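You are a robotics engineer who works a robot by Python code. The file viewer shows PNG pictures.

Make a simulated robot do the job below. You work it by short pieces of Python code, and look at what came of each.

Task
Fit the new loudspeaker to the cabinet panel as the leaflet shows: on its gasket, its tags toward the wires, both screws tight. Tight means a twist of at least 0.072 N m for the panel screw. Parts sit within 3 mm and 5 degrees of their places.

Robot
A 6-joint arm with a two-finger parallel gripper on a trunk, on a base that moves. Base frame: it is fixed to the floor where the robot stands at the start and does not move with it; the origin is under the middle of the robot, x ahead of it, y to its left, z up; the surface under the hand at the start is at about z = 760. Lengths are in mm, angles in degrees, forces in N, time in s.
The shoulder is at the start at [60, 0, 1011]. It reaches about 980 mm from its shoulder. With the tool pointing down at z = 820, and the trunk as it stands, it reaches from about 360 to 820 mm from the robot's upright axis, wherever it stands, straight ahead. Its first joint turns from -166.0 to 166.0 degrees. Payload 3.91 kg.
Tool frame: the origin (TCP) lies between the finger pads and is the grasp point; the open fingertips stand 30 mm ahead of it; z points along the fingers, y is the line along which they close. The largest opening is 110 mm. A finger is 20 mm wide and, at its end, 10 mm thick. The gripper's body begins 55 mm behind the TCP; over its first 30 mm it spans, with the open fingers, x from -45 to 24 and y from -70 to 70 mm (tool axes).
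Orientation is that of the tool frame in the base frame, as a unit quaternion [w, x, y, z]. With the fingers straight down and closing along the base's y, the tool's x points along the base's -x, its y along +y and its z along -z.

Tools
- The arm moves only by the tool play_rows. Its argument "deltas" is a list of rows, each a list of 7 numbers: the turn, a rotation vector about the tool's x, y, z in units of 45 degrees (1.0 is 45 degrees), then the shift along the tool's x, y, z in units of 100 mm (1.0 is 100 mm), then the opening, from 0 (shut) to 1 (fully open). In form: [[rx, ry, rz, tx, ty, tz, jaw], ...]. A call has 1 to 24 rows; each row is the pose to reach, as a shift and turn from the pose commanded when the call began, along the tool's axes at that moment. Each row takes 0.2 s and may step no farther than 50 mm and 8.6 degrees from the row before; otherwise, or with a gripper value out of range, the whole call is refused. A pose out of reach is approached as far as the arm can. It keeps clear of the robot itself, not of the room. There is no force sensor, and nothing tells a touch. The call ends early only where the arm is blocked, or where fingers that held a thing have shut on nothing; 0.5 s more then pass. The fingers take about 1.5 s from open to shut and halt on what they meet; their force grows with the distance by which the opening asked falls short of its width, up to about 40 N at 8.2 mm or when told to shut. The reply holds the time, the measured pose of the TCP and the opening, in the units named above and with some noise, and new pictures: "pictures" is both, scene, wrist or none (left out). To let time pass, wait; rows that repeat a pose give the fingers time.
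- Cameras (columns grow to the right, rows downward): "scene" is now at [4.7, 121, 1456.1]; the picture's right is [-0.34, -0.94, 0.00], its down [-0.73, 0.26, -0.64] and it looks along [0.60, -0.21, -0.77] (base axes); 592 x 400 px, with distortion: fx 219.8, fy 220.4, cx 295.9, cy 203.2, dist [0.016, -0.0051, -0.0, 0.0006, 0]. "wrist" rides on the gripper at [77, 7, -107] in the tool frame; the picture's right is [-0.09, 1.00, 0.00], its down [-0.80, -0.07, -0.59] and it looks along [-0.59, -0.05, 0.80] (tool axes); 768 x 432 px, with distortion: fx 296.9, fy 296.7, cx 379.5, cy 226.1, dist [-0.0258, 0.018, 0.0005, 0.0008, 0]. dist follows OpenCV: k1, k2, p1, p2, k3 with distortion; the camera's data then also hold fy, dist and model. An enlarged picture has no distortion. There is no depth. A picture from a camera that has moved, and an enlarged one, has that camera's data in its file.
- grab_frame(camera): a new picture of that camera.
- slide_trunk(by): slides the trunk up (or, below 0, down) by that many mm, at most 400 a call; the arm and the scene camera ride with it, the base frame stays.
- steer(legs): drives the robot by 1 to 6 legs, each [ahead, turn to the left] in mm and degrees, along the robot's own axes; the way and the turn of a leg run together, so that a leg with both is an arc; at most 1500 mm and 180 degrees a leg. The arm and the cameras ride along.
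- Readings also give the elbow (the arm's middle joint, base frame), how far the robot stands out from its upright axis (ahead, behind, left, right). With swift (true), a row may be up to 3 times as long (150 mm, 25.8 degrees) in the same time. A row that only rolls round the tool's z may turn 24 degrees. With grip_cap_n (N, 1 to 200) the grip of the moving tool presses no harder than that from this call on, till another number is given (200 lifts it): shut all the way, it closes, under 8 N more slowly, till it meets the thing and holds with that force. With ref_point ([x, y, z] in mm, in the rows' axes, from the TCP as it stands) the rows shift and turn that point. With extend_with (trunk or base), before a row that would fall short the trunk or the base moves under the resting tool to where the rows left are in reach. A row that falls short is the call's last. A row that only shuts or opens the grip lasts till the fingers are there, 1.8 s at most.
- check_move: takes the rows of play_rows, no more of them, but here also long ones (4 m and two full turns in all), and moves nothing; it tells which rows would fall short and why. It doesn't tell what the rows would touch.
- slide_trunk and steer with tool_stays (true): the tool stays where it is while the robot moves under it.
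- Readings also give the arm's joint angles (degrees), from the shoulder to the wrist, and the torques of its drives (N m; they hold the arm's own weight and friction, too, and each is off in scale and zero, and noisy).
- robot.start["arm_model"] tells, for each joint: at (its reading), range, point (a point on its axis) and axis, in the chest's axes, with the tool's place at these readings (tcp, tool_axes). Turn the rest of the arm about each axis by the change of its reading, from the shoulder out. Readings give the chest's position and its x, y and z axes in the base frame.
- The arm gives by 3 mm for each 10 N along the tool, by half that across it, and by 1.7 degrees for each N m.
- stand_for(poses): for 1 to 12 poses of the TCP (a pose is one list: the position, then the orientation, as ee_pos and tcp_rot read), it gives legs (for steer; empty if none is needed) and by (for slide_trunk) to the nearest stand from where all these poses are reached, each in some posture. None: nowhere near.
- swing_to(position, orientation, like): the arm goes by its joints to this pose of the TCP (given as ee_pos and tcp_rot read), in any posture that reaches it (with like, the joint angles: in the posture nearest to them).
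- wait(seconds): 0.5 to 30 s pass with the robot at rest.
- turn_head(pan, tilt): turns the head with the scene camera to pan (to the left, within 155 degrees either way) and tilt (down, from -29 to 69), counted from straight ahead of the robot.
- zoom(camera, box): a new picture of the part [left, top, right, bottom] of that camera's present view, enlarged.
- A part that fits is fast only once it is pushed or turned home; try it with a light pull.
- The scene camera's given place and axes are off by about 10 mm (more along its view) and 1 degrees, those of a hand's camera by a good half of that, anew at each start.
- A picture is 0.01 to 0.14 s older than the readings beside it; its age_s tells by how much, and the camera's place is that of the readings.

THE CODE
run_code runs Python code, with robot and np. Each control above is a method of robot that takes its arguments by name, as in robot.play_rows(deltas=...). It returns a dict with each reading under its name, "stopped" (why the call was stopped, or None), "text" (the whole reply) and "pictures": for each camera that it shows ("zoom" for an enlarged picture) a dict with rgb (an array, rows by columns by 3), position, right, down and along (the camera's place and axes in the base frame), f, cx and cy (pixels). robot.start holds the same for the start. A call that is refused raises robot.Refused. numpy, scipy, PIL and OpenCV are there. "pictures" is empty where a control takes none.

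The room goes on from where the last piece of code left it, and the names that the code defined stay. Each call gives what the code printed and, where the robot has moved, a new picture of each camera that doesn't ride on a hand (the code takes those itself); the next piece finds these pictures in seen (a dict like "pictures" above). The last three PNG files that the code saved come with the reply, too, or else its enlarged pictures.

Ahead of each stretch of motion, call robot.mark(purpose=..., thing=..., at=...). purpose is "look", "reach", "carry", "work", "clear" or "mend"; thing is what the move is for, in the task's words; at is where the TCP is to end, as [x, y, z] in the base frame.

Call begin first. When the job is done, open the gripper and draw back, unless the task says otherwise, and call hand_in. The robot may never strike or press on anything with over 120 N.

Request:
begin()

```text
The code runs in /workdir/runs/start0.
t: 0.0
ee_pos: [444.9, 104.9, 1114.1]
tcp_rot: [0.0, 0.0, 1.0, 0.0]
grip_width: 109.8
joint angles: [-15.3, 0.1, 0.0, 110.1, 0.0, 69.8, 15.3]
joint torques: [-0.07, -10.66, 0.4, -7.98, 0.01, -0.1, -0.07]
elbow: [96.3, 10.0, 1413.8]
trunk travel left (down, up): [-436.0, 174.0]
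robot x, y, heading: [-1.0, -1.5, 0.5]
stands out: [493.0, 260.0, 263.0, 263.0]
chest position: [0.7, 0.4, 1010.9]
chest axes: [[1.0, 0.0, -0.0001], [0.0, 1.0, 0.0], [0.0001, 0.0, 1.0]]
head pan, tilt: [-19.7, 50.4]
at 0 s; pictures: scene
```

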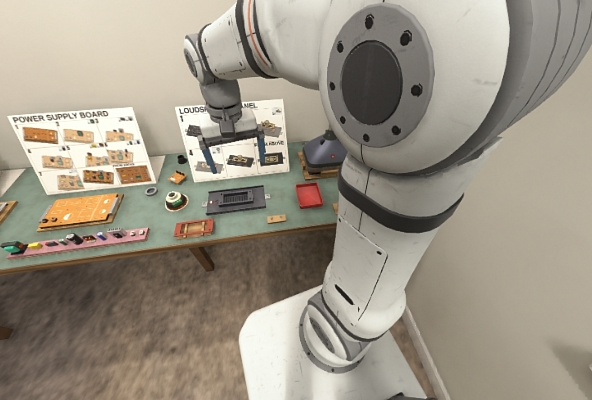

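```python
print(robot.start.keys())
for k,v in robot.start.items():
    if k not in('pictures',): print(k, v)
from PIL import Image
def save(p,name):
    Image.fromarray(p['rgb']).save(name)
z=robot.zoom(camera='scene', box=[165,90,305,190]); print(z['text']); save(z['pictures']['zoom'],'a.png')
z=robot.zoom(camera='scene', box=[135,150,345,260]); save(z['pictures']['zoom'],'b.png')
w=robot.grab_frame(camera='wrist'); print(w['text']); save(w['pictures']['wrist'],'c.png')
print({k:v for k,v in w['pictures']['wrist'].items() if k!='rgb'})
```

```text
dict_keys(['stopped', 'text', 't', 'ee_pos', 'tcp_rot', 'grip_width', 'joint angles', 'joint torques', 'elbow', 'trunk travel left (down, up)', 'robot x, y, heading', 'stands out', 'chest position', 'chest axes', 'head pan, tilt', 'pictures', 'arm_model'])
stopped None
text t: 0.0
ee_pos: [444.9, 104.9, 1114.1]
tcp_rot: [0.0, 0.0, 1.0, 0.0]
grip_width: 109.8
joint angles: [-15.3, 0.1, 0.0, 110.1, 0.0, 69.8, 15.3]
joint torques: [-0.07, -10.66, 0.4, -7.98, 0.01, -0.1, -0.07]
elbow: [96.3, 10.0, 1413.8]
trunk travel left (down, up): [-436.0, 174.0]
robot x, y, heading: [-1.0, -1.5, 0.5]
stands out: [493.0, 260.0, 263.0, 263.0]
chest position: [0.7, 0.4, 1010.9]
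chest axes: [[1.0, 0.0, -0.0001], [0.0, 1.0, 0.0], [0.0001, 0.0, 1.0]]
head pan, tilt: [-19.7, 50.4]
t 0.0
ee_pos [444.9, 104.9, 1114.1]
tcp_rot [0.0, 0.0, 1.0, 0.0]
grip_width 109.8
joint angles [-15.3, 0.1, 0.0, 110.1, 0.0, 69.8, 15.3]
joint torques [-0.07, -10.66, 0.4, -7.98, 0.01, -0.1, -0.07]
elbow [96.3, 10.0, 1413.8]
trunk travel left (down, up) [-436.0, 174.0]
robot x, y, heading [-1.0, -1.5, 0.5]
stands out [493.0, 260.0, 263.0, 263.0]
chest position [0.7, 0.4, 1010.9]
chest axes [[1.0, 0.0, -0.0001], [0.0, 1.0, 0.0], [0.0001, 0.0, 1.0]]
head pan, tilt [-19.7, 50.4]
arm_model {'at': [-15.3, 0.11, 0.0, 110.09, 0.0, 69.79, 15.3], 'range': [[-164.0, 164.0], [-84.0, 118.0], [0.0, 0.0], [2.0, 147.0], [-164.0, 164.0], [-115.0, 115.0], [-172.0, 172.0]], 'point': [[59.9, 0.0, -159.8], [59.9, 0.0, 0.2], [60.2, 0.0, 120.2], [97.1, 10.1, 400.1], [216.9, 42.9, 394.7], [444.6, 105.2, 307.8], [444.6, 105.2, 237.8]], 'axis': [[0.0001, 0.0, -1.0], [-0.2639, 0.9645, 0.0], [0.0, 0.0, 0.0], [-0.2639, 0.9645, 0.0], [0.9052, 0.2477, -0.3453], [-0.264, 0.9645, -0.0001], [0.0002, 0.0, -1.0]], 'slides': [False, False, False, False, False, False, False], 'tcp': [444.7, 105.2, 102.8], 'tool_axes': [[-1.0, -0.0001, -0.0002], [-0.0001, 1.0, 0.0], [0.0002, 0.0, -1.0]]}
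4.02 times; it has an f, cx and cy of its own
taken
{'position': array([ 367.3,  113. , 1219.5]), 'right': array([ 8.790e-02,  9.961e-01, -8.000e-04]), 'down': array([ 0.8007, -0.0703,  0.5949]), 'along': array([ 0.5926, -0.0529, -0.8038]), 'f': 296.9, 'cx': 379.5, 'cy': 226.1, 'fy': 296.7, 'dist': array([-0.0258,  0.018 ,  0.0005,  0.0008,  0.    ]), 'model': 'radial', 'age_s': 0.046}
at 0 s; pictures: a.png, b.png, c.png
```

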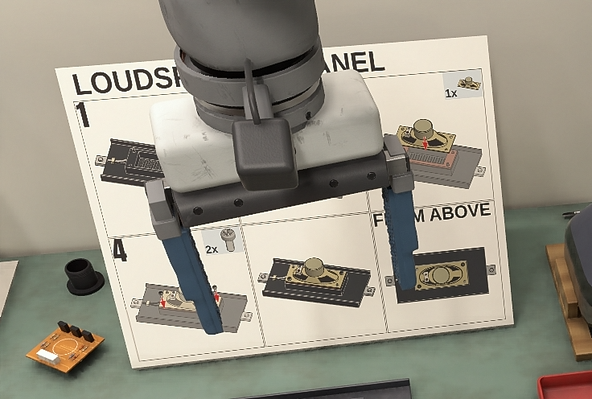

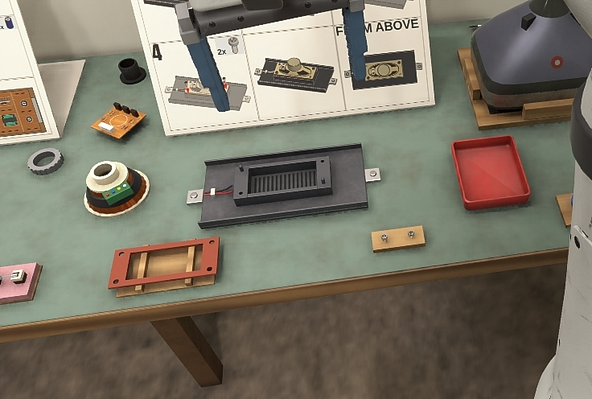

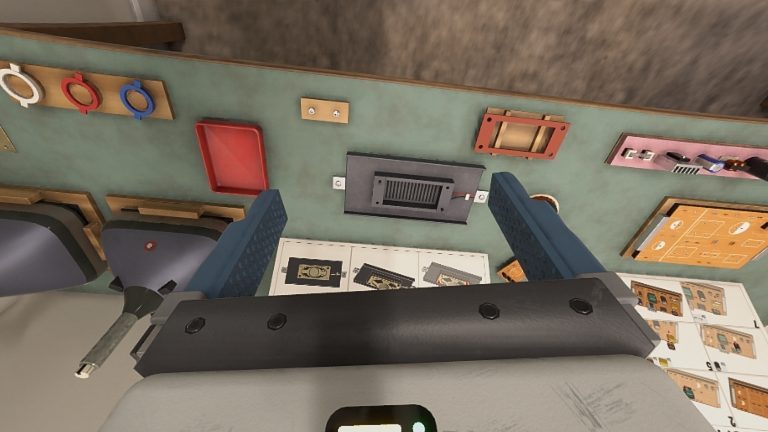

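```python
def zm(cam,box,name):
    z=robot.zoom(camera=cam, box=box); p=z['pictures']['zoom']; save(p,name); print(z['text'], p['rgb'].shape); return p
zm('wrist',[0,40,192,200],'a.png')
zm('wrist',[260,220,520,310],'b.png')
zm('wrist',[320,130,500,240],'c.png')
```

```text
2.68 times; it has an f, cx and cy of its own (435, 768, 3)
2.94 times; it has an f, cx and cy of its own (435, 768, 3)
3.93 times; it has an f, cx and cy of its own (435, 768, 3)
at 0 s; pictures: a.png, b.png, c.png
```

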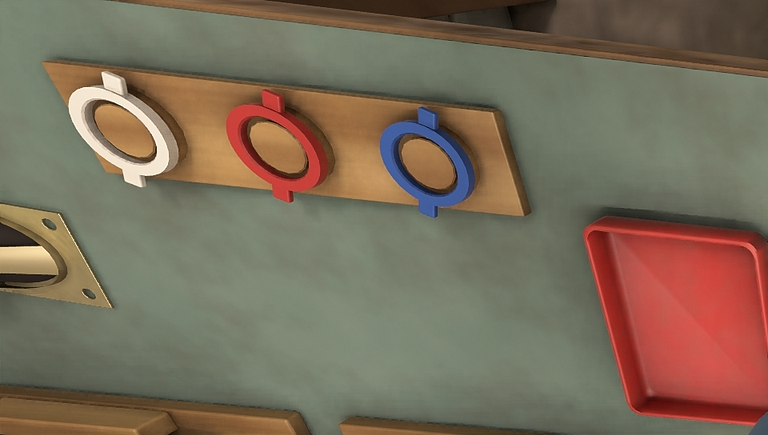

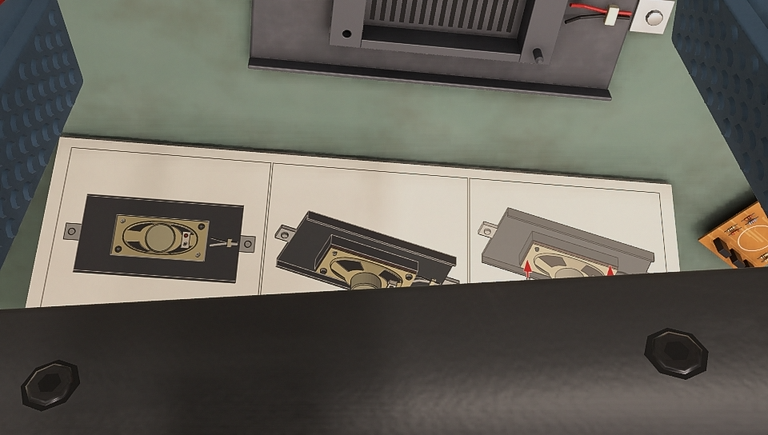

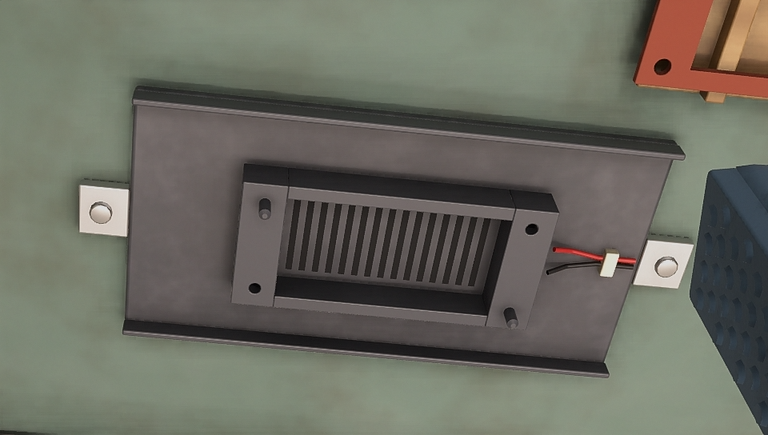

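```python
zm('scene',[0,90,200,290],'a.png')
zm('scene',[175,140,255,190],'b.png')
zm('wrist',[290,85,360,135],'c.png')
```

```text
2.01 times; it has an f, cx and cy of its own (399, 592, 3)
7.43 times; it has an f, cx and cy of its own (399, 592, 3)
8.56 times; it has an f, cx and cy of its own (435, 768, 3)
at 0 s; pictures: a.png, b.png, c.png
```

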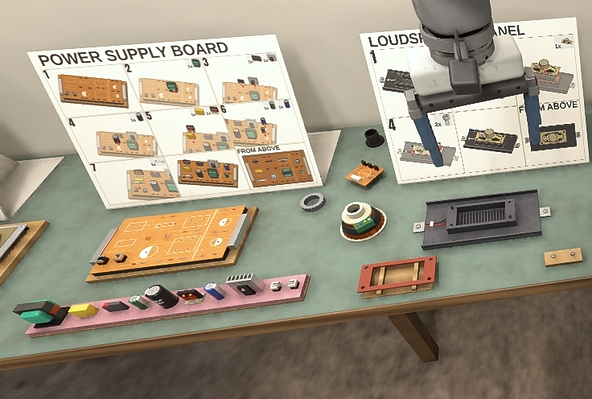

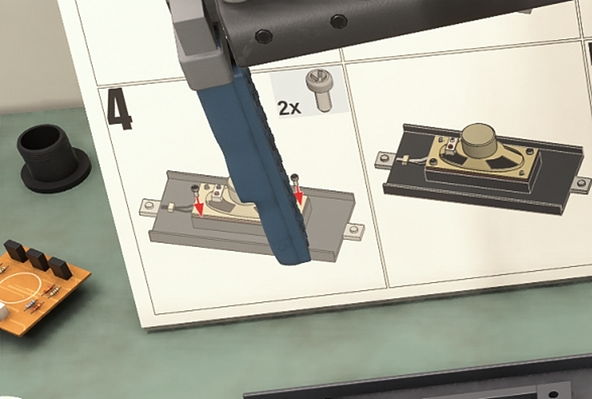

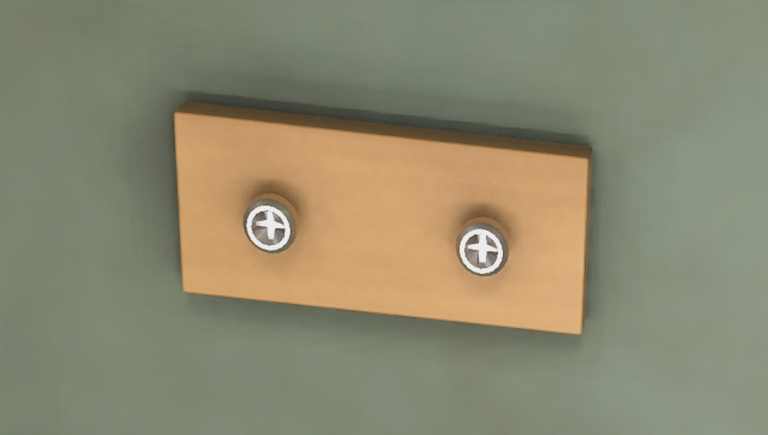

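```python
import cv2
from scipy.spatial.transform import Rotation as Rot
def ray(p,u,v):
    fx=p['f']; fy=p.get('fy',fx)
    if 'dist' in p and p['dist'] is not None:
        K=np.array([[fx,0,p['cx']],[0,fy,p['cy']],[0,0,1.]])
        x,y=cv2.undistortPoints(np.array([[[u,v]]],float),K,np.array(p['dist'],float))[0,0]
    else:
        x=(u-p['cx'])/fx; y=(v-p['cy'])/fy
    d=x*np.array(p['right'])+y*np.array(p['down'])+np.array(p['along'])
    return np.array(p['position'],float), d/np.linalg.norm(d)
def onz(p,u,v,z):
    o,d=ray(p,u,v); return o+d*(z-o[2])/d[2]
def proj(p,P):
    q=np.array(P,float)-np.array(p['position'])
    c=np.array([q@p['right'],q@p['down'],q@p['along']])
    fx=p['f']; fy=p.get('fy',fx)
    K=np.array([[fx,0,p['cx']],[0,fy,p['cy']],[0,0,1.]])
    d=np.array(p['dist'],float) if p.get('dist') is not None else np.zeros(5)
    return cv2.projectPoints(c.reshape(1,1,3),np.zeros(3),np.zeros(3),K,d)[0][0,0]
def tri(*obs):
    A=np.zeros((3,3));b=np.zeros(3);rs=[]
    for p,u,v in obs:
        o,d=ray(p,u,v); M=np.eye(3)-np.outer(d,d); A+=M; b+=M@o; rs.append((M,o))
    P=np.linalg.solve(A,b)
    return P,[round(float(np.linalg.norm(M@(P-o))),2) for M,o in rs]
np.set_printoptions(precision=2,suppress=True)
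S0=robot.grab_frame(camera='scene')['pictures']['scene']; W0=w['pictures']['wrist']
print({k:v for k,v in S0.items() if k!='rgb'})
for n,(u,v) in dict(spk=(5,135),scr1=(311,110),scr2=(336,113),gasket=(523,135),panel=(412,193),tray=(232,158),yoke=(545,205),edge1=(300,70),edge2=(600,103),leaf1=(282,238),leaf2=(489,254)).items():
    print(n,onz(W0,u,v,765))
Sp=zm('scene',[195,175,280,225],'a.png')
Sg=zm('scene',[165,205,225,250],'b.png')
Wg=zm('wrist',[465,95,585,170],'c.png')
Wp=zm('wrist',[320,130,500,240],'d.png')
Ws=zm('wrist',[280,75,370,145],'e.png')
Ss=zm('scene',[250,200,305,237],'f.png')
save(Sp,'a.png');save(Sg,'b.png');save(Wg,'c.png')
```

```text
{'position': array([   4.7,  121. , 1456.1]), 'right': array([-0.34, -0.94,  0.  ]), 'down': array([-0.73,  0.26, -0.64]), 'along': array([ 0.6 , -0.21, -0.77]), 'f': 219.8, 'cx': 295.9, 'cy': 203.2, 'fy': 220.4, 'dist': array([ 0.02, -0.01, -0.  ,  0.  ,  0.  ]), 'model': 'radial', 'age_s': 0.036}
spk [ 476.57 -478.97  765.  ]
scr1 [479.91   0.68 765.  ]
scr2 [487.59  36.9  765.  ]
gasket [545.7  321.36 765.  ]
panel [635.12 146.44 765.  ]
tray [ 542.79 -145.56  765.  ]
yoke [680.96 386.84 765.  ]
edge1 [425.83  -2.63 765.  ]
edge2 [506.66 424.49 765.  ]
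leaf1 [ 714.63 -110.83  765.  ]
leaf2 [792.93 300.57 765.  ]
6.98 times; it has an f, cx and cy of its own (399, 592, 3)
8.91 times; it has an f, cx and cy of its own (399, 592, 3)
5.72 times; it has an f, cx and cy of its own (435, 768, 3)
3.93 times; it has an f, cx and cy of its own (435, 768, 3)
6.12 times; it has an f, cx and cy of its own (435, 768, 3)
10.76 times; it has an f, cx and cy of its own (399, 592, 3)
at 0 s; pictures: a.png, b.png, c.png
```

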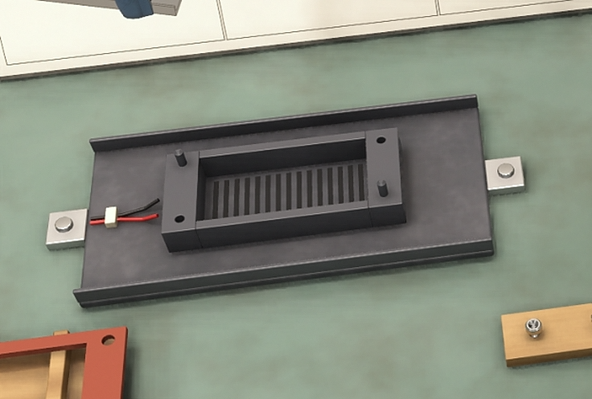

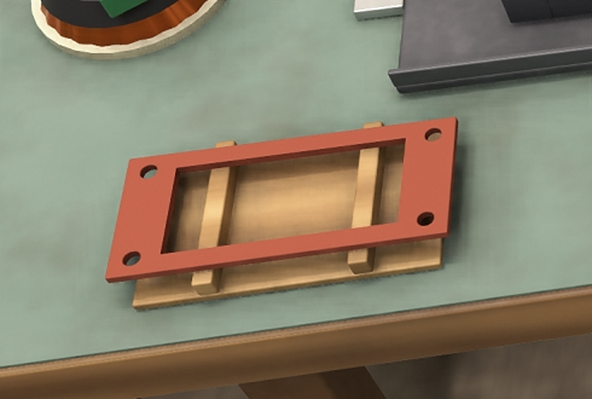

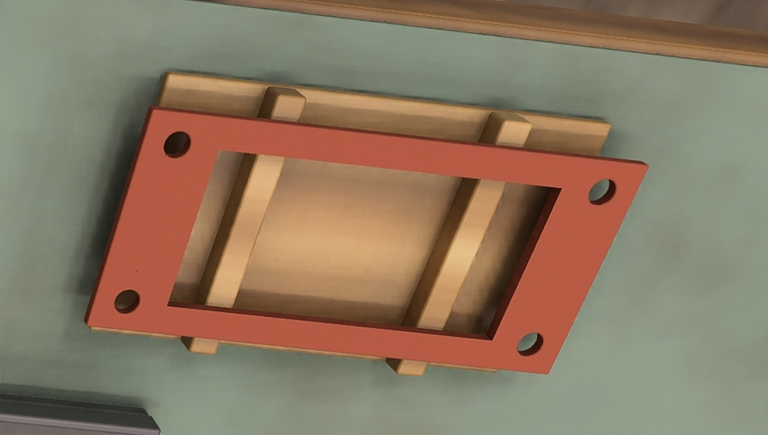

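```python
for n,a,b in [('g far-left',(149,171),(530,343)),('g near-left',(131,259),(601,191)),('g far-right',(433,134),(126,301)),('g near-right',(425,218),(177,144))]:
    print(n,tri((Sg,*a),(Wg,*b)))
for n,a,b in [('gc far-left',(130,158),(549,373)),('gc near-left',(106,278),(648,165)),('gc far-right',(457,117),(87,325)),('gc near-right',(448,232),(151,109))]:
    print(n,tri((Sg,*a),(Wg,*b)))
for n,a,b in [('hole near-left',(179,218),(531,229)),('hole far-right',(381,140),(255,288)),('pin far-left top',(179,152),(513,324)),('pin near-right top',(382,184),(264,214))]:
    print(n,tri((Sp,*a),(Wp,*b)))
save(Ss,'a.png');save(Ws,'b.png')
```

```text
g far-left (array([579.  , 370.1 , 777.94]), [5.07, 5.07])
g near-left (array([537.87, 378.27, 776.85]), [4.8, 4.8])
g far-right (array([551.5 , 254.76, 788.36]), [4.87, 4.87])
g near-right (array([511.39, 262.7 , 787.46]), [4.45, 4.45])
gc far-left (array([588.65, 377.62, 777.75]), [5.01, 5.01])
gc near-left (array([531.72, 387.88, 777.34]), [4.51, 4.51])
gc far-right (array([556.87, 244.65, 788.88]), [4.5, 4.5])
gc near-right (array([502.17, 255.07, 786.93]), [4.17, 4.17])
hole near-left (array([609.16, 205.4 , 804.13]), [5.41, 5.41])
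hole far-right (array([611.47,  91.03, 825.76]), [3.21, 3.21])
pin far-left top (array([647.35, 197.57, 815.49]), [5.32, 5.32])
pin near-right top (array([579.07,  97.43, 825.77]), [3.16, 3.16])
at 0 s; pictures: a.png, b.png
```

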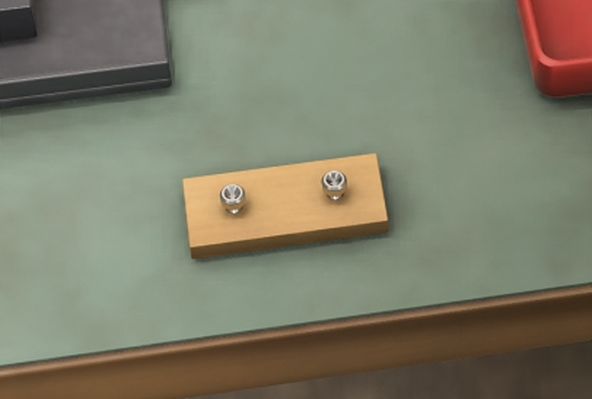

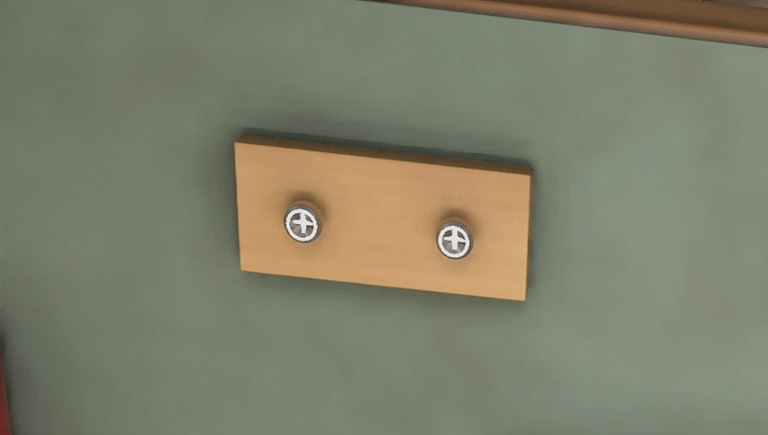

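```python
F0a=zm('wrist',[220,170,320,250],'a.png')
F0b=zm('wrist',[460,155,560,235],'b.png')
F0c=zm('scene',[190,120,280,180],'c.png')
R0=Rot.from_quat([0,1,0,0]).as_matrix(); T0=np.array([444.9,104.9,1114.1])
for y,p in((-55,F0a),(55,F0b)):
    for x in(-10,10):
        print(x,y,proj(p,T0+R0@np.array([x,y,30])), proj(F0c,T0+R0@np.array([x,y,30])))
for p in (W0,Wg,Wp,Ws,F0a,F0b): print(p['position'],np.round(p['along'],4).tolist(),p['f'],p['cx'],p['cy'])
print(w.keys())
print(onz(W0,160,255,780), onz(W0,85,372,1000))
```

```text
5.40 times; it has an f, cx and cy of its own (435, 768, 3)
5.40 times; it has an f, cx and cy of its own (435, 768, 3)
6.60 times; it has an f, cx and cy of its own (399, 592, 3)
-10 -55 [441.31 247.14] [481.19 273.48]
10 -55 [380.91  73.93] [494.04 305.18]
-10 55 [228.25 248.19] [198.16 337.25]
10 55 [253.69  61.76] [205.25 371.77]
[ 367.3  113.  1219.5] [0.5926, -0.0529, -0.8038] 296.9 379.5 226.1
[ 367.3  113.  1219.5] [0.5926, -0.0529, -0.8038] 1697.4 -453.3 757.2
[ 367.3  113.  1219.5] [0.5926, -0.0529, -0.8038] 1167.8 263.3 380.5
[ 367.3  113.  1219.5] [0.5926, -0.0529, -0.8038] 1815.9 720.2 932.6
[ 367.3  113.  1219.5] [0.5926, -0.0529, -0.8038] 1603.4 979.2 305.5
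[ 367.3  113.  1219.5] [0.5926, -0.0529, -0.8038] 1601.8 -323.6 386.9
dict_keys(['stopped', 'text', 'taken', 'pictures'])
[ 724.56 -361.45  780.  ] [ 755.33 -353.39 1000.  ]
at 0 s; pictures: a.png, b.png, c.png
```

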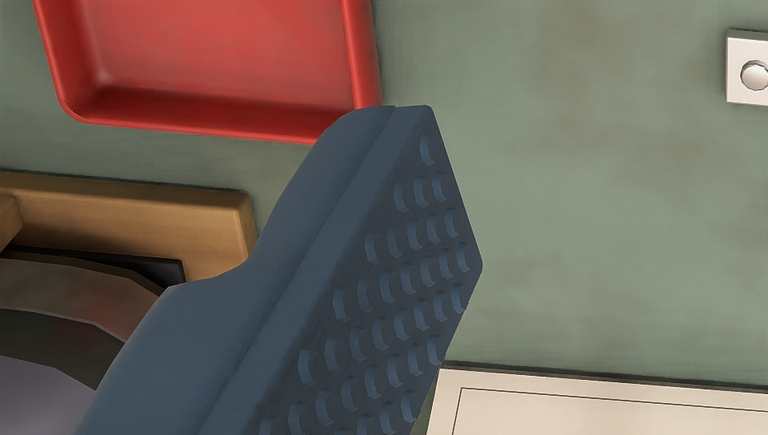

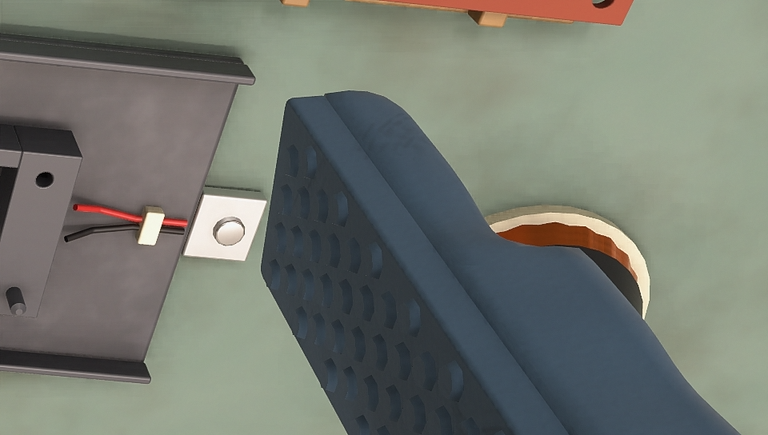

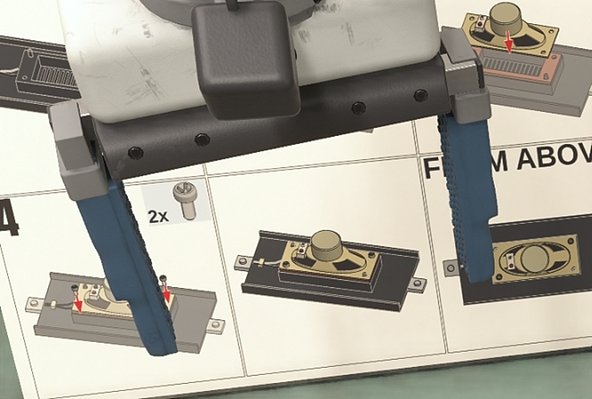

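```python
def Rz(a): return Rot.from_euler('z',a,degrees=True).as_matrix()
def Rdown(psi): return Rz(psi)@R0
def q2R(q): return Rot.from_quat([q[1],q[2],q[3],q[0]]).as_matrix()
def R2q(R):
    q=Rot.from_matrix(R).as_quat(); return [float(q[3]),float(q[0]),float(q[1]),float(q[2])]
cmd=dict(p=T0.copy(),R=R0.copy(),jaw=1.0)
last=robot.start
def rowof(p,R,jaw):
    rv=Rot.from_matrix(cmd['R'].T@R).as_rotvec(degrees=True)/45
    t=cmd['R'].T@(np.array(p)-cmd['p'])/100
    return [float(x) for x in (*rv,*t,jaw)]
def status(r):
    R=q2R(r['tcp_rot']); e=Rot.from_matrix(R@R0.T).as_euler('ZYX',degrees=True)
    print('t',r['t'],'pos',r['ee_pos'],'ypr',e,'grip',r['grip_width'],'stopped',r['stopped'])
    print('  cmd',cmd['p'],Rot.from_matrix(cmd['R']@R0.T).as_euler('ZYX',degrees=True),'J',r['joint angles'],'tq',r['joint torques'],'chest',r['chest position'])
def play(poses,**kw):
    global last
    rows=[rowof(*x) for x in poses]
    r=robot.play_rows(deltas=rows,**kw)
    cmd.update(p=np.array(poses[-1][0],float),R=poses[-1][1],jaw=poses[-1][2]); last=r
    status(r)
    extra=[l for l in r['text'].split('\n') if not any(l.startswith(k) for k in ['t:','ee_pos','tcp_rot','grip_width','joint','elbow','trunk travel','robot x','stands','chest','head pan'])]
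    if extra: print('  !',extra)
    return r
def ease(n):
    t=np.arange(1,n+1)/n
    return 0.5-0.5*np.cos(np.pi*t)
def path(p,R=None,jaw=None,n=None,via=(),rot_span=(0,1),vmax=40.,wmax=8.0):
    # Bezier path from the commanded pose, eased
    R=cmd['R'] if R is None else R; jaw=cmd['jaw'] if jaw is None else jaw
    C=np.array([cmd['p'],*via,p],float)
    from scipy.special import comb
    u=np.linspace(0,1,400); k=len(C)-1
    B=sum(comb(k,i)*(u**i*(1-u)**(k-i))[:,None]*C[i] for i in range(k+1))
    s=np.r_[0,np.cumsum(np.linalg.norm(np.diff(B,axis=0),axis=1))]; L=s[-1]
    rv=Rot.from_matrix(cmd['R'].T@R).as_rotvec(); ang=np.degrees(np.linalg.norm(rv))
    if n is None: n=int(max(3,np.ceil(L*np.pi/2/vmax),np.ceil(ang/(rot_span[1]-rot_span[0])*np.pi/2/wmax)))
    out=[]
    for e in ease(n):
        P=np.array([np.interp(e*L,s,B[:,i]) for i in range(3)]) if L>1e-6 else C[-1]
        f=np.clip((e-rot_span[0])/(rot_span[1]-rot_span[0]),0,1)
        out.append((P,cmd['R']@Rot.from_rotvec(rv*f).as_matrix(),float(cmd['jaw']+(jaw-cmd['jaw'])*f)))
    return out
def go(p,R=None,jaw=None,n=None,via=(),rot_span=(0,1),vmax=40.,**kw):
    return play(path(p,R,jaw,n,via,rot_span,vmax),**kw)
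def grab(cam,name=None):
    p=robot.grab_frame(camera=cam)['pictures'][cam]
    if name: save(p,name)
    return p
tgt=[543,316,870]
robot.mark(purpose='reach',thing='gasket',at=tgt)
r=go(tgt,Rdown(77),jaw=85/110)
rd1=r
W1=grab('wrist','a.png')
zm('scene',[165,90,305,190],'b.png')
```

```text
t 3.7 pos [542.9, 315.2, 868.8] ypr [76.77  0.34  0.12] grip 85.9 stopped None
  cmd [543. 316. 870.] [77.  0.  0.] J [-33.3, 39.0, 0.0, 94.0, -0.1, 47.2, -43.3] tq [0.09, -23.2, 0.34, -6.32, 0.0, -0.13, -0.01] chest [0.7, 0.4, 1010.9]
4.02 times; it has an f, cx and cy of its own (399, 592, 3)
at 4 s; pictures: scene, a.png, b.png
```

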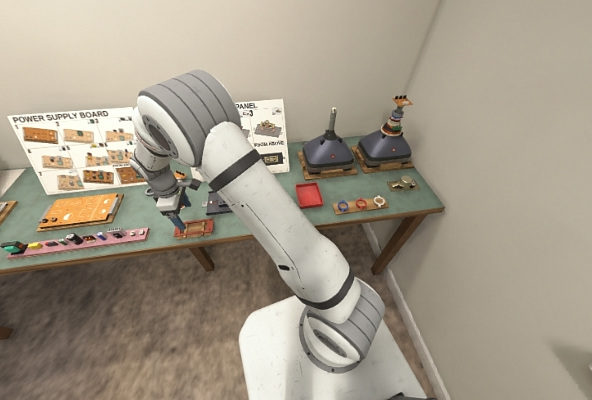

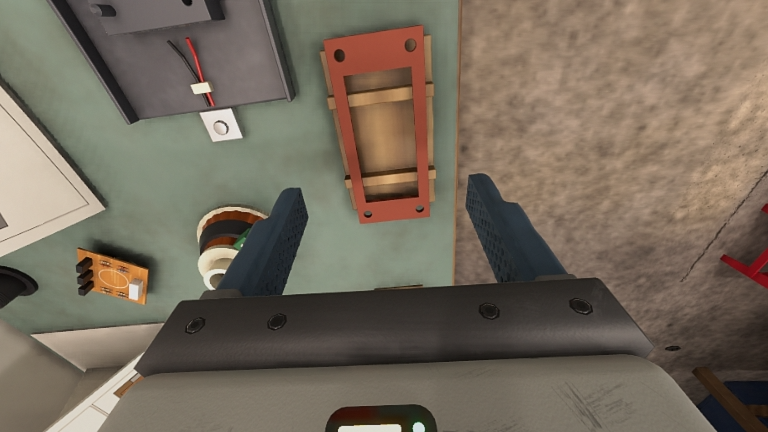

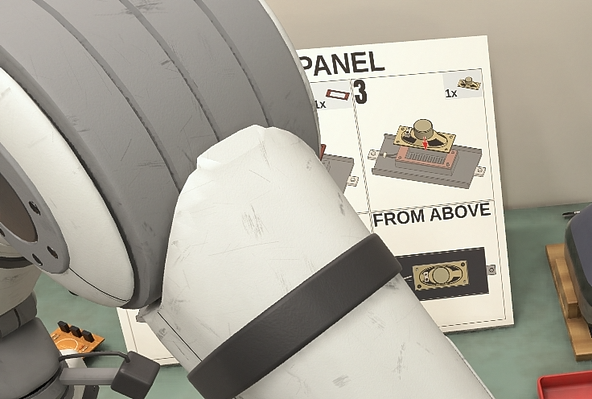

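```python
Sspk=zm('scene',[375,165,430,202],'a.png')
zm('scene',[232,102,292,142],'b.png')
zm('scene',[280,90,460,230],'c.png')
```

```text
10.85 times; it has an f, cx and cy of its own (399, 592, 3)
9.88 times; it has an f, cx and cy of its own (399, 592, 3)
2.87 times; it has an f, cx and cy of its own (399, 592, 3)
at 4 s; pictures: a.png, b.png, c.png
```

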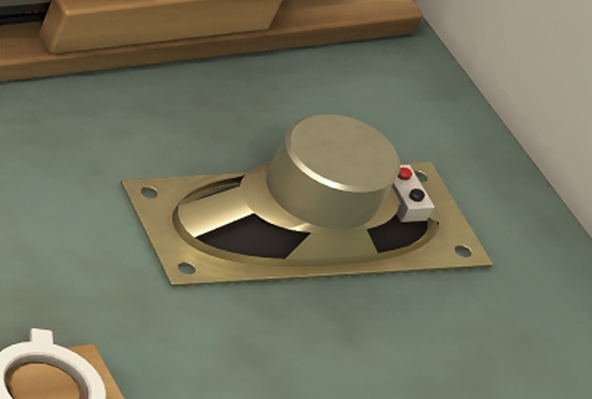

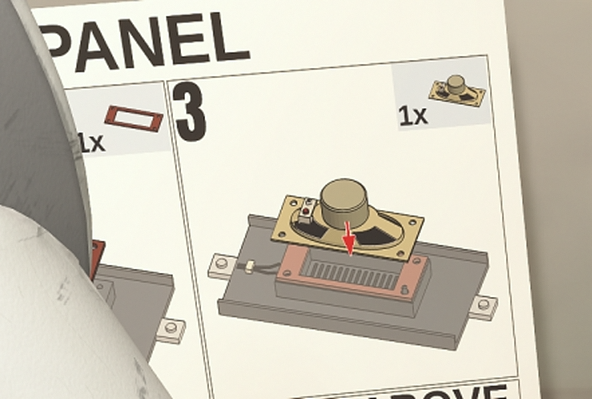

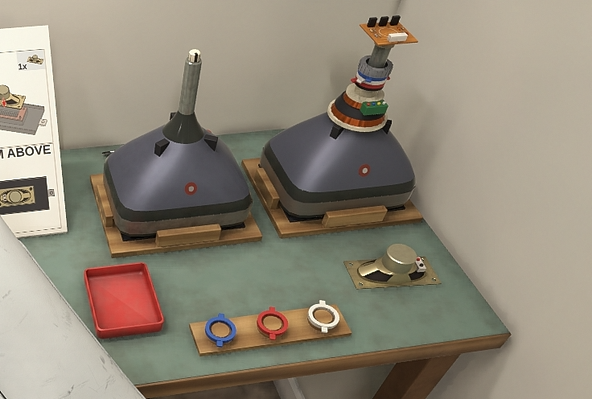

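```python
zm('scene',[285,130,325,157],'a.png')
Wg1a=zm('wrist',[300,10,450,110],'b.png')
Wg1b=zm('wrist',[330,160,460,233],'c.png')
```

```text
14.82 times; it has an f, cx and cy of its own (399, 592, 3)
4.27 times; it has an f, cx and cy of its own (435, 768, 3)
5.90 times; it has an f, cx and cy of its own (435, 768, 3)
at 4 s; pictures: a.png, b.png, c.png
```

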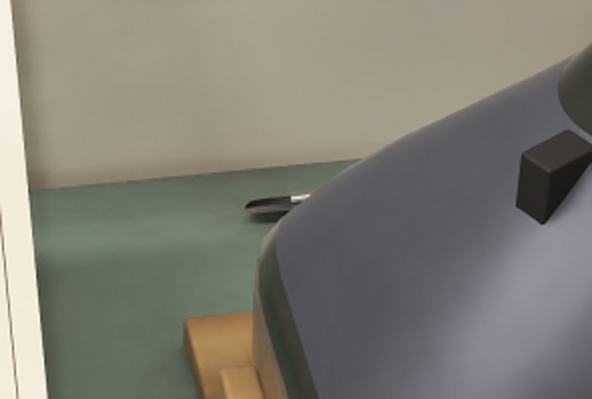

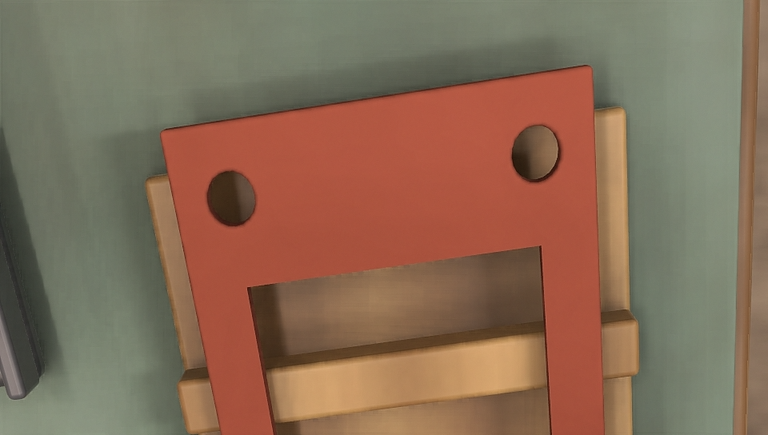

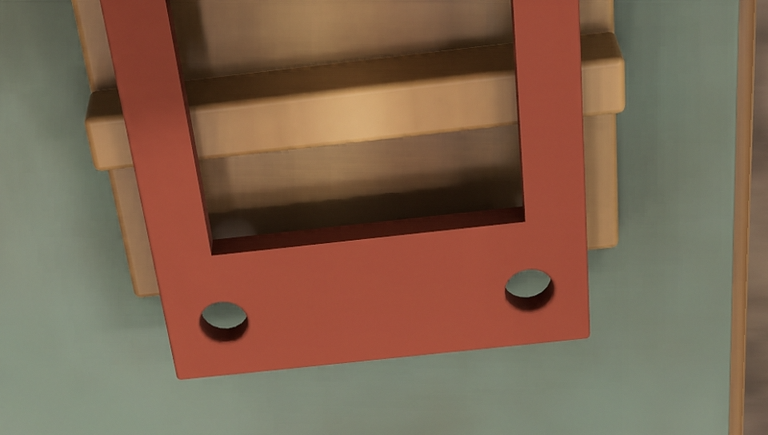

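```python
for i in range(4):
    p=grab('wrist'); print(p['position'],np.round(p['along'],4).tolist(),np.round(p['right'],4).tolist())
print(rd1['tcp_rot'], onz(seen['scene'],302,144,765))
Wp1=zm('wrist',[80,0,310,145],'a.png')
F1a=zm('wrist',[245,170,345,250],'b.png')
F1b=zm('wrist',[435,155,535,235],'c.png')
```

```text
[517.5 243.1 975.1] [0.1861, 0.5609, -0.8067] [-0.9492, 0.3146, -0.0002]
[517.5 243.1 975.1] [0.1861, 0.5609, -0.8067] [-0.9492, 0.3146, -0.0002]
[517.5 243.1 975.1] [0.1861, 0.5609, -0.8067] [-0.9492, 0.3146, -0.0002]
[517.5 243.1 975.1] [0.1861, 0.5609, -0.8067] [-0.9492, 0.3146, -0.0002]
[-0.003, -0.621, 0.784, -0.001] [ 908.36 -236.6   765.  ]
2.96 times; it has an f, cx and cy of its own (435, 768, 3)
5.41 times; it has an f, cx and cy of its own (435, 768, 3)
5.40 times; it has an f, cx and cy of its own (435, 768, 3)
at 4 s; pictures: a.png, b.png, c.png
```

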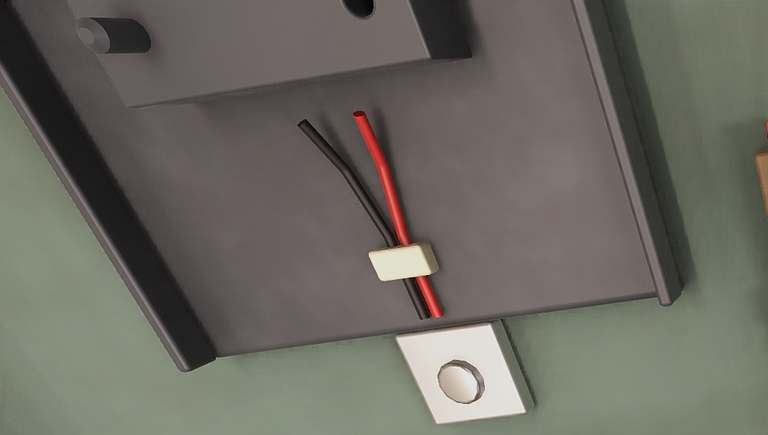

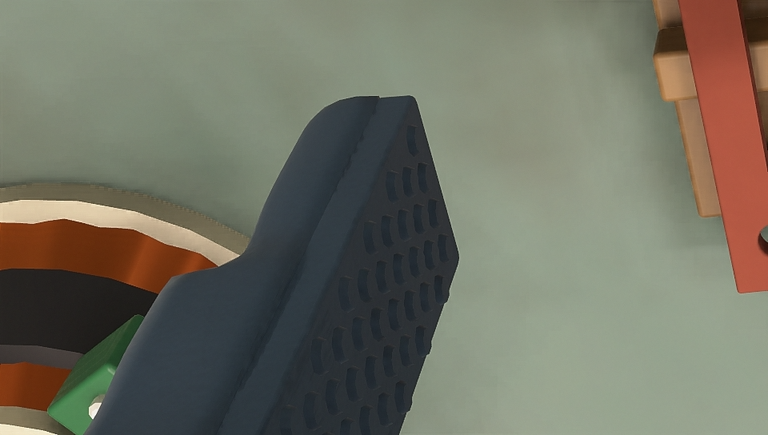

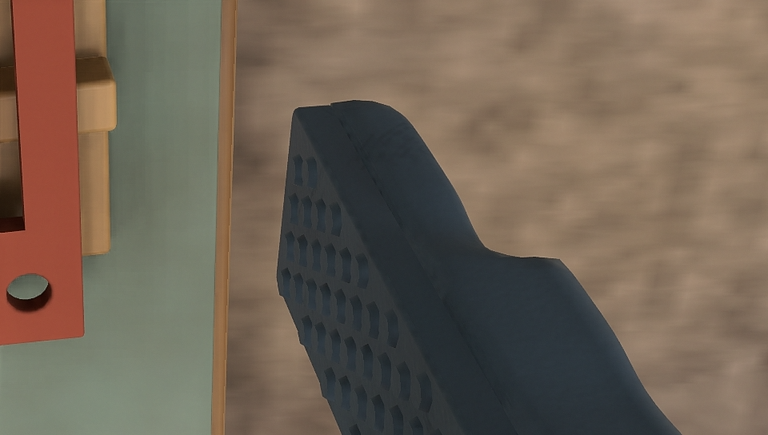

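```python
from scipy.optimize import least_squares
def camR(p):
    M=np.array([p['right'],p['down'],p['along']],float).T
    U,_,Vt=np.linalg.svd(M); return U@Vt
Mrot=R0.T@camR(W0); Mpos=R0.T@(W0['position']-T0)
def toolpose(p):
    R=camR(p)@Mrot.T; return p['position']-R@Mpos, R
print(toolpose(W1)[0], Rot.from_matrix(toolpose(W1)[1]@R0.T).as_euler('ZYX',degrees=True))
def nrm(p,u,v):
    o,d=ray(p,u,v); c=np.linalg.solve(np.array([p['right'],p['down'],p['along']],float).T,d); return c[:2]/c[2]
OBS=[]  # (name, cam, Rc, pc, xy, sigma)
def add(name,cam,p,u,v,s=1.5): OBS.append((name,cam,camR(p),np.array(p['position'],float),nrm(p,u,v),s/p['f']))
for n,a,b,c in [('gFL',(530,343),(Wg1b,224,321),(149,171)),('gNL',(601,191),(Wg1b,529,289),(131,259)),('gFR',(126,301),(Wg1a,231,198),(433,134)),('gNR',(177,144),(Wg1a,536,153),(425,218)),
  ('giNR',(218,150),(Wg1a,542,246),(399,222)),('giNL',(562,187),(Wg1b,525,221),(160,255)),('giFL',(493,340),(Wg1b,211,255),(176,168)),('giFR',(167,306),(Wg1a,247,287),(406,138))]:
    add(n,'w',Wg,*a); add(n,'w',*b); add(n,'s',Sg,*c,2)
for n,a,b,c in [('pinFL',(513,324),(87,36),(179,152)),('red',(555,250),(358,114),(158,215)),('blk',(549,272),(303,123),(158,200)),('tab1',(693,243),(526,412),(46,245)),('tab2',(678,290),(437,423),(50,213)),('tab3',(633,285),(395,336),(88,208)),('tab4',(648,239),(491,323),(85,240)),('boltL',(666,267),(458,384),(63,223))]:
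    add(n,'w',Wp,*a); add(n,'w',Wp1,*b); add(n,'s',Sp,*c,2)
for n,a,b in [('hNL',(179,218),(531,229)),('hFR',(381,140),(255,288)),('pinNR',(382,184),(264,214)),('boltR',(506,170),(100,213))]:
    add(n,'s',Sp,*a,2); add(n,'w',Wp,*b)
add('scrL','s',Ss,232,192,2); add('scrL','w',Ws,455,241); add('scrR','s',Ss,334,178,2); add('scrR','w',Ws,302,224)
FING=[(F0a,430,106,1,-1,109.8),(F0a,483,267,-1,-1,109.8),(F0b,287,99,1,1,109.8),(F0b,261,270,-1,1,109.8),
      (F1a,414,96,1,-1,85.9),(F1a,459,258,-1,-1,85.9),(F1b,294,108,1,1,85.9),(F1b,276,278,-1,1,85.9)]
FO=[(nrm(p,u,v),sx,sy,wd,2.5/p['f']) for p,u,v,sx,sy,wd in FING]
CAL={'w':np.zeros(6),'s':np.zeros(6)}; PT={}
SAMEZ=[['gFL','gNL','gFR','gNR','giNR','giNL','giFL','giFR'],['tab1','tab2','tab3','tab4'],['hNL','hFR'],['pinFL','pinNR'],['boltL','boltR'],['scrL','scrR']]
def bundle(verbose=True):
    names=sorted({o[0] for o in OBS}); idx={n:i for i,n in enumerate(names)}
    P0=[]
    for n in names:
        if n in PT: P0.append(PT[n]); continue
        o=[o for o in OBS if o[0]==n][0]; d=o[2]@np.r_[o[4],1]; P0.append(o[3]+d*(780-o[3][2])/d[2])
    x0=np.r_[CAL['w'],CAL['s'],10,30,0,np.ravel(P0)]
    def res(x):
        D={'w':(Rot.from_rotvec(x[:3],degrees=True).as_matrix(),x[3:6]),'s':(Rot.from_rotvec(x[6:9],degrees=True).as_matrix(),x[9:12])}
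        P=x[15:].reshape(-1,3); r=[]
        for n,c,Rc,pc,xy,s in OBS:
            q=D[c][0].T@(Rc.T@(P[idx[n]]-pc)-D[c][1]); r+=list((q[:2]/q[2]-xy)/s)
        for xy,sx,sy,wd,s in FO:
            q=D['w'][0].T@(Mrot.T@(np.array([sx*x[12],sy*(wd/2+x[14]),x[13]])-Mpos)-D['w'][1]); r+=list((q[:2]/q[2]-xy)/s)
        r+=list(x[:3]/0.6)+list(x[3:6]/6)+list(x[6:9]/1)+list(x[9:12]/12)+[(x[12]-10)/1,(x[13]-30)/0.5,x[14]/0.7]
        for g in SAMEZ:
            z=np.array([P[idx[n],2] for n in g if n in idx]); r+=list((z-z.mean())/0.1)
        return np.array(r)
    s=least_squares(res,x0,loss='soft_l1'); x=s.x
    sd=np.sqrt(np.diag(np.linalg.pinv(s.jac.T@s.jac)))
    CAL['w']=x[:6];CAL['s']=x[6:12]
    for n in names: PT[n]=x[15+3*idx[n]:18+3*idx[n]]
    print('w',x[:6],sd[:6],'\ns',x[6:12],sd[6:12],'\nfinger',x[12:15],'rms',np.sqrt(np.mean(s.fun**2)))
    if verbose:
        for n in names: print(n,PT[n],sd[15+3*idx[n]:18+3*idx[n]],[round(float(np.hypot(*s.fun[2*i:2*i+2])),1) for i,o in enumerate(OBS) if o[0]==n])
        print('fing res',s.fun[2*len(OBS):2*len(OBS)+2*len(FO)])
bundle()
```

```text
[543.01 316.29 869.32] [76.71  0.28  0.06]
w [ 0.22  0.03 -0.12 -3.93 -1.68 -3.35] [0.12 0.12 0.09 0.35 0.4  1.59] 
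s [-0.27  0.86  0.49 -0.06  7.24 -1.67] [0.37 0.37 0.2  5.49 5.86 2.94] 
finger [ 9.53 30.    0.62] rms 0.3083811870694178
blk [643.05 212.53 772.29] [1.23 0.82 2.52] [0.2, 0.1, 0.2]
boltL [648.74 266.43 766.99] [1.85 1.   3.3 ] [0.9, 0.3, 0.4]
boltR [599.46  16.81 766.99] [1.86 1.06 3.3 ] [0.2, 0.1]
gFL [571.13 362.77 775.99] [0.29 0.86 1.68] [0.4, 0.2, 0.4]
gFR [549.52 250.84 775.98] [0.36 0.7  1.68] [0.6, 0.2, 0.3]
gNL [529.96 370.77 775.98] [0.23 0.85 1.68] [0.2, 0.1, 0.4]
gNR [508.26 258.89 775.99] [0.3  0.66 1.68] [0.2, 0.0, 0.4]
giFL [569.24 352.25 775.98] [0.29 0.85 1.68] [0.7, 0.3, 0.0]
giFR [551.67 261.82 775.99] [0.36 0.71 1.68] [0.4, 0.2, 0.1]
giNL [527.94 360.22 775.98] [0.22 0.83 1.68] [0.2, 0.1, 0.3]
giNR [510.41 269.83 775.99] [0.32 0.69 1.68] [1.0, 0.8, 0.9]
hFR [632.92  81.85 784.01] [2.72 0.94 4.16] [0.1, 0.0]
hNL [613.75 201.24 784.01] [2.54 1.16 4.16] [0.6, 0.3]
pinFL [656.36 193.52 793.01] [1.26 0.85 2.31] [1.2, 0.4, 0.5]
pinNR [591.96  89.37 793.01] [1.23 0.82 2.31] [0.6, 0.2]
red [632.13 214.6  771.59] [1.16 0.8  2.54] [0.2, 0.0, 0.3]
scrL [480.64  35.32 776.12] [1.06 0.76 3.32] [0.2, 0.1]
scrR [473.72  -0.05 776.12] [1.06 0.9  3.32] [0.2, 0.1]
tab1 [638.49 277.75 764.66] [1.1  0.95 2.43] [0.7, 0.4, 0.4]
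tab2 [661.33 273.42 764.66] [1.29 0.97 2.43] [1.3, 0.6, 0.2]
tab3 [657.49 252.74 764.66] [1.24 0.9  2.43] [0.6, 0.3, 0.3]
tab4 [634.33 257.2  764.66] [1.07 0.87 2.43] [0.1, 0.1, 0.3]
fing res [ 0.02 -0.08 -0.13 -0.4  -0.03 -0.13 -0.13  0.25  0.17  0.06  0.06 -0.11
 -0.08  0.11  0.23  0.42]
at 4 s; pictures: none, as the robot has not moved
```

```python
def C(p,cam='w'):
    Rc=camR(p); R=Rc@Rot.from_rotvec(CAL[cam][:3],degrees=True).as_matrix()
    q=dict(p); q['position']=np.array(p['position'])+Rc@CAL[cam][3:]; q['right'],q['down'],q['along']=R.T; return q
def zdrop(p,P,u,v):
    # height at which ray (u,v) passes closest to the vertical through P
    o,d=ray(p,u,v); t=((P[:2]-o[:2])@d[:2])/(d[:2]@d[:2]); return o+d*t
g=[onz(C(Wg1a),161,130,776),onz(C(Wg1a),593,65,776),onz(C(Wg1b),590,337,776),onz(C(Wg1b),178,380,776)]
print(g,[np.linalg.norm(g[i]-g[(i+1)%4]) for i in range(4)],np.mean(g,0))
print('hole dia',np.linalg.norm(onz(C(Wg1a),206,200,776)-onz(C(Wg1a),257,196,776)))
print('gasket bottom',zdrop(C(Wg1b),PT['giNL'],523,206))
print('plate corner',tri((C(Wg),168,71),(C(Wg1a),625,108)),tri((C(Wg),611,124),(C(Wg1b),618,246)))
f=[onz(C(Wp),*x,784) for x in [(243,181),(559,213),(528,331),(232,303)]]
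print(f,[np.linalg.norm(f[i]-f[(i+1)%4]) for i in range(4)],np.mean(f,0))
print('frame bottom',zdrop(C(Wp),f[0],245,164))
print('frame corner',tri((C(Wp),559,213),(C(Wp1),431,60)),tri((C(Wp),528,331),(C(Wp1),127,107)))
print('pin dia',np.linalg.norm(onz(C(Wp1),125,17,788)-onz(C(Wp1),130,53,788)))
```

```text
[array([555.33, 240.61, 776.  ]), array([498.68, 251.69, 776.  ]), array([523.82, 381.07, 776.  ]), array([580.63, 370.12, 776.  ])] [np.float64(57.72225016888251), np.float64(131.796533157899), np.float64(57.85475546644559), np.float64(131.9549378205387)] [539.62 310.87 776.  ]
hole dia 7.078948130984677
gasket bottom [527.81 360.23 772.05]
plate corner (array([493.94, 259.01, 761.3 ]), [0.01, 0.01]) (array([516.86, 375.95, 763.26]), [0.05, 0.05])
[array([580.93,  81.56, 784.  ]), array([606.99, 212.39, 784.  ]), array([665.98, 202.26, 784.  ]), array([639.81,  70.97, 784.  ])] [np.float64(133.39680890593382), np.float64(59.85088700351104), np.float64(133.86807387089368), np.float64(59.822025582375524)] [623.43 141.79 784.  ]
frame bottom [581.01  82.16 768.09]
frame corner (array([608.5 , 213.02, 781.31]), [0.01, 0.01]) (array([664.92, 201.98, 784.91]), [0.36, 0.36])
pin dia 5.386090053239853
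at 4 s; pictures: none, as the robot has not moved
```

```python
tgt=[539.7,310.7,802]
robot.mark(purpose='reach',thing='gasket',at=tgt)
r=go(tgt,Rdown(79.2),jaw=72/110,n=7,via=[[539.7,310.7,845]])
W2=grab('wrist','a.png')
def tp(p):
    P,R=toolpose(p); print('tool',P,Rot.from_matrix(R@R0.T).as_euler('ZYX',degrees=True),'tip',P+R@[0,0,30]); return P,R
tp(W2)
def zat(P,half,name,cam='wrist',ref=None):
    ref=ref or grab(cam)
    u,v=proj(C(ref,cam[0]),P); H,Wd=ref['rgb'].shape[:2]; hv=half*H/Wd
    u=np.clip(u,half,Wd-half); v=np.clip(v,hv,H-hv)
    z=robot.zoom(camera=cam,box=[int(round(u-half)),int(round(v-hv)),int(round(u+half)),int(round(v+hv))])['pictures']['zoom']
    if name: save(z,name)
    return z
Wg2a=zat((PT['gFR']+PT['gNR'])/2,95,'b.png'); Wg2b=zat((PT['gFL']+PT['gNL'])/2,70,'c.png')
for n in ['gFR','gNR','giFR','giNR']: print(n,proj(C(Wg2a),PT[n]))
for n in ['gFL','gNL','giFL','giNL']: print(n,proj(C(Wg2b),PT[n]))
```

```text
t 5.7 pos [539.7, 312.6, 802.0] ypr [79.29  0.1   0.23] grip 71.4 stopped None
  cmd [539.7 310.7 802. ] [79.2  0.   0. ] J [-33.0, 44.8, 0.0, 95.8, 0.1, 39.6, -46.5] tq [0.02, -24.43, 0.53, -5.12, -0.01, 0.02, -0.1] chest [0.7, 0.5, 1010.9]
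tool [541.64 312.81 802.78] [79.3  -0.    0.18] tip [541.55 312.83 772.78]
gFR [180.12 236.83]
gNR [590.88 200.12]
giFR [199.04 349.77]
giNR [588.73 316.4 ]
gFL [204.44 227.97]
gNL [565.98 206.7 ]
giFL [191.78 161.09]
giNL [566.85 137.96]
at 6 s; pictures: scene, a.png, b.png, c.png
```

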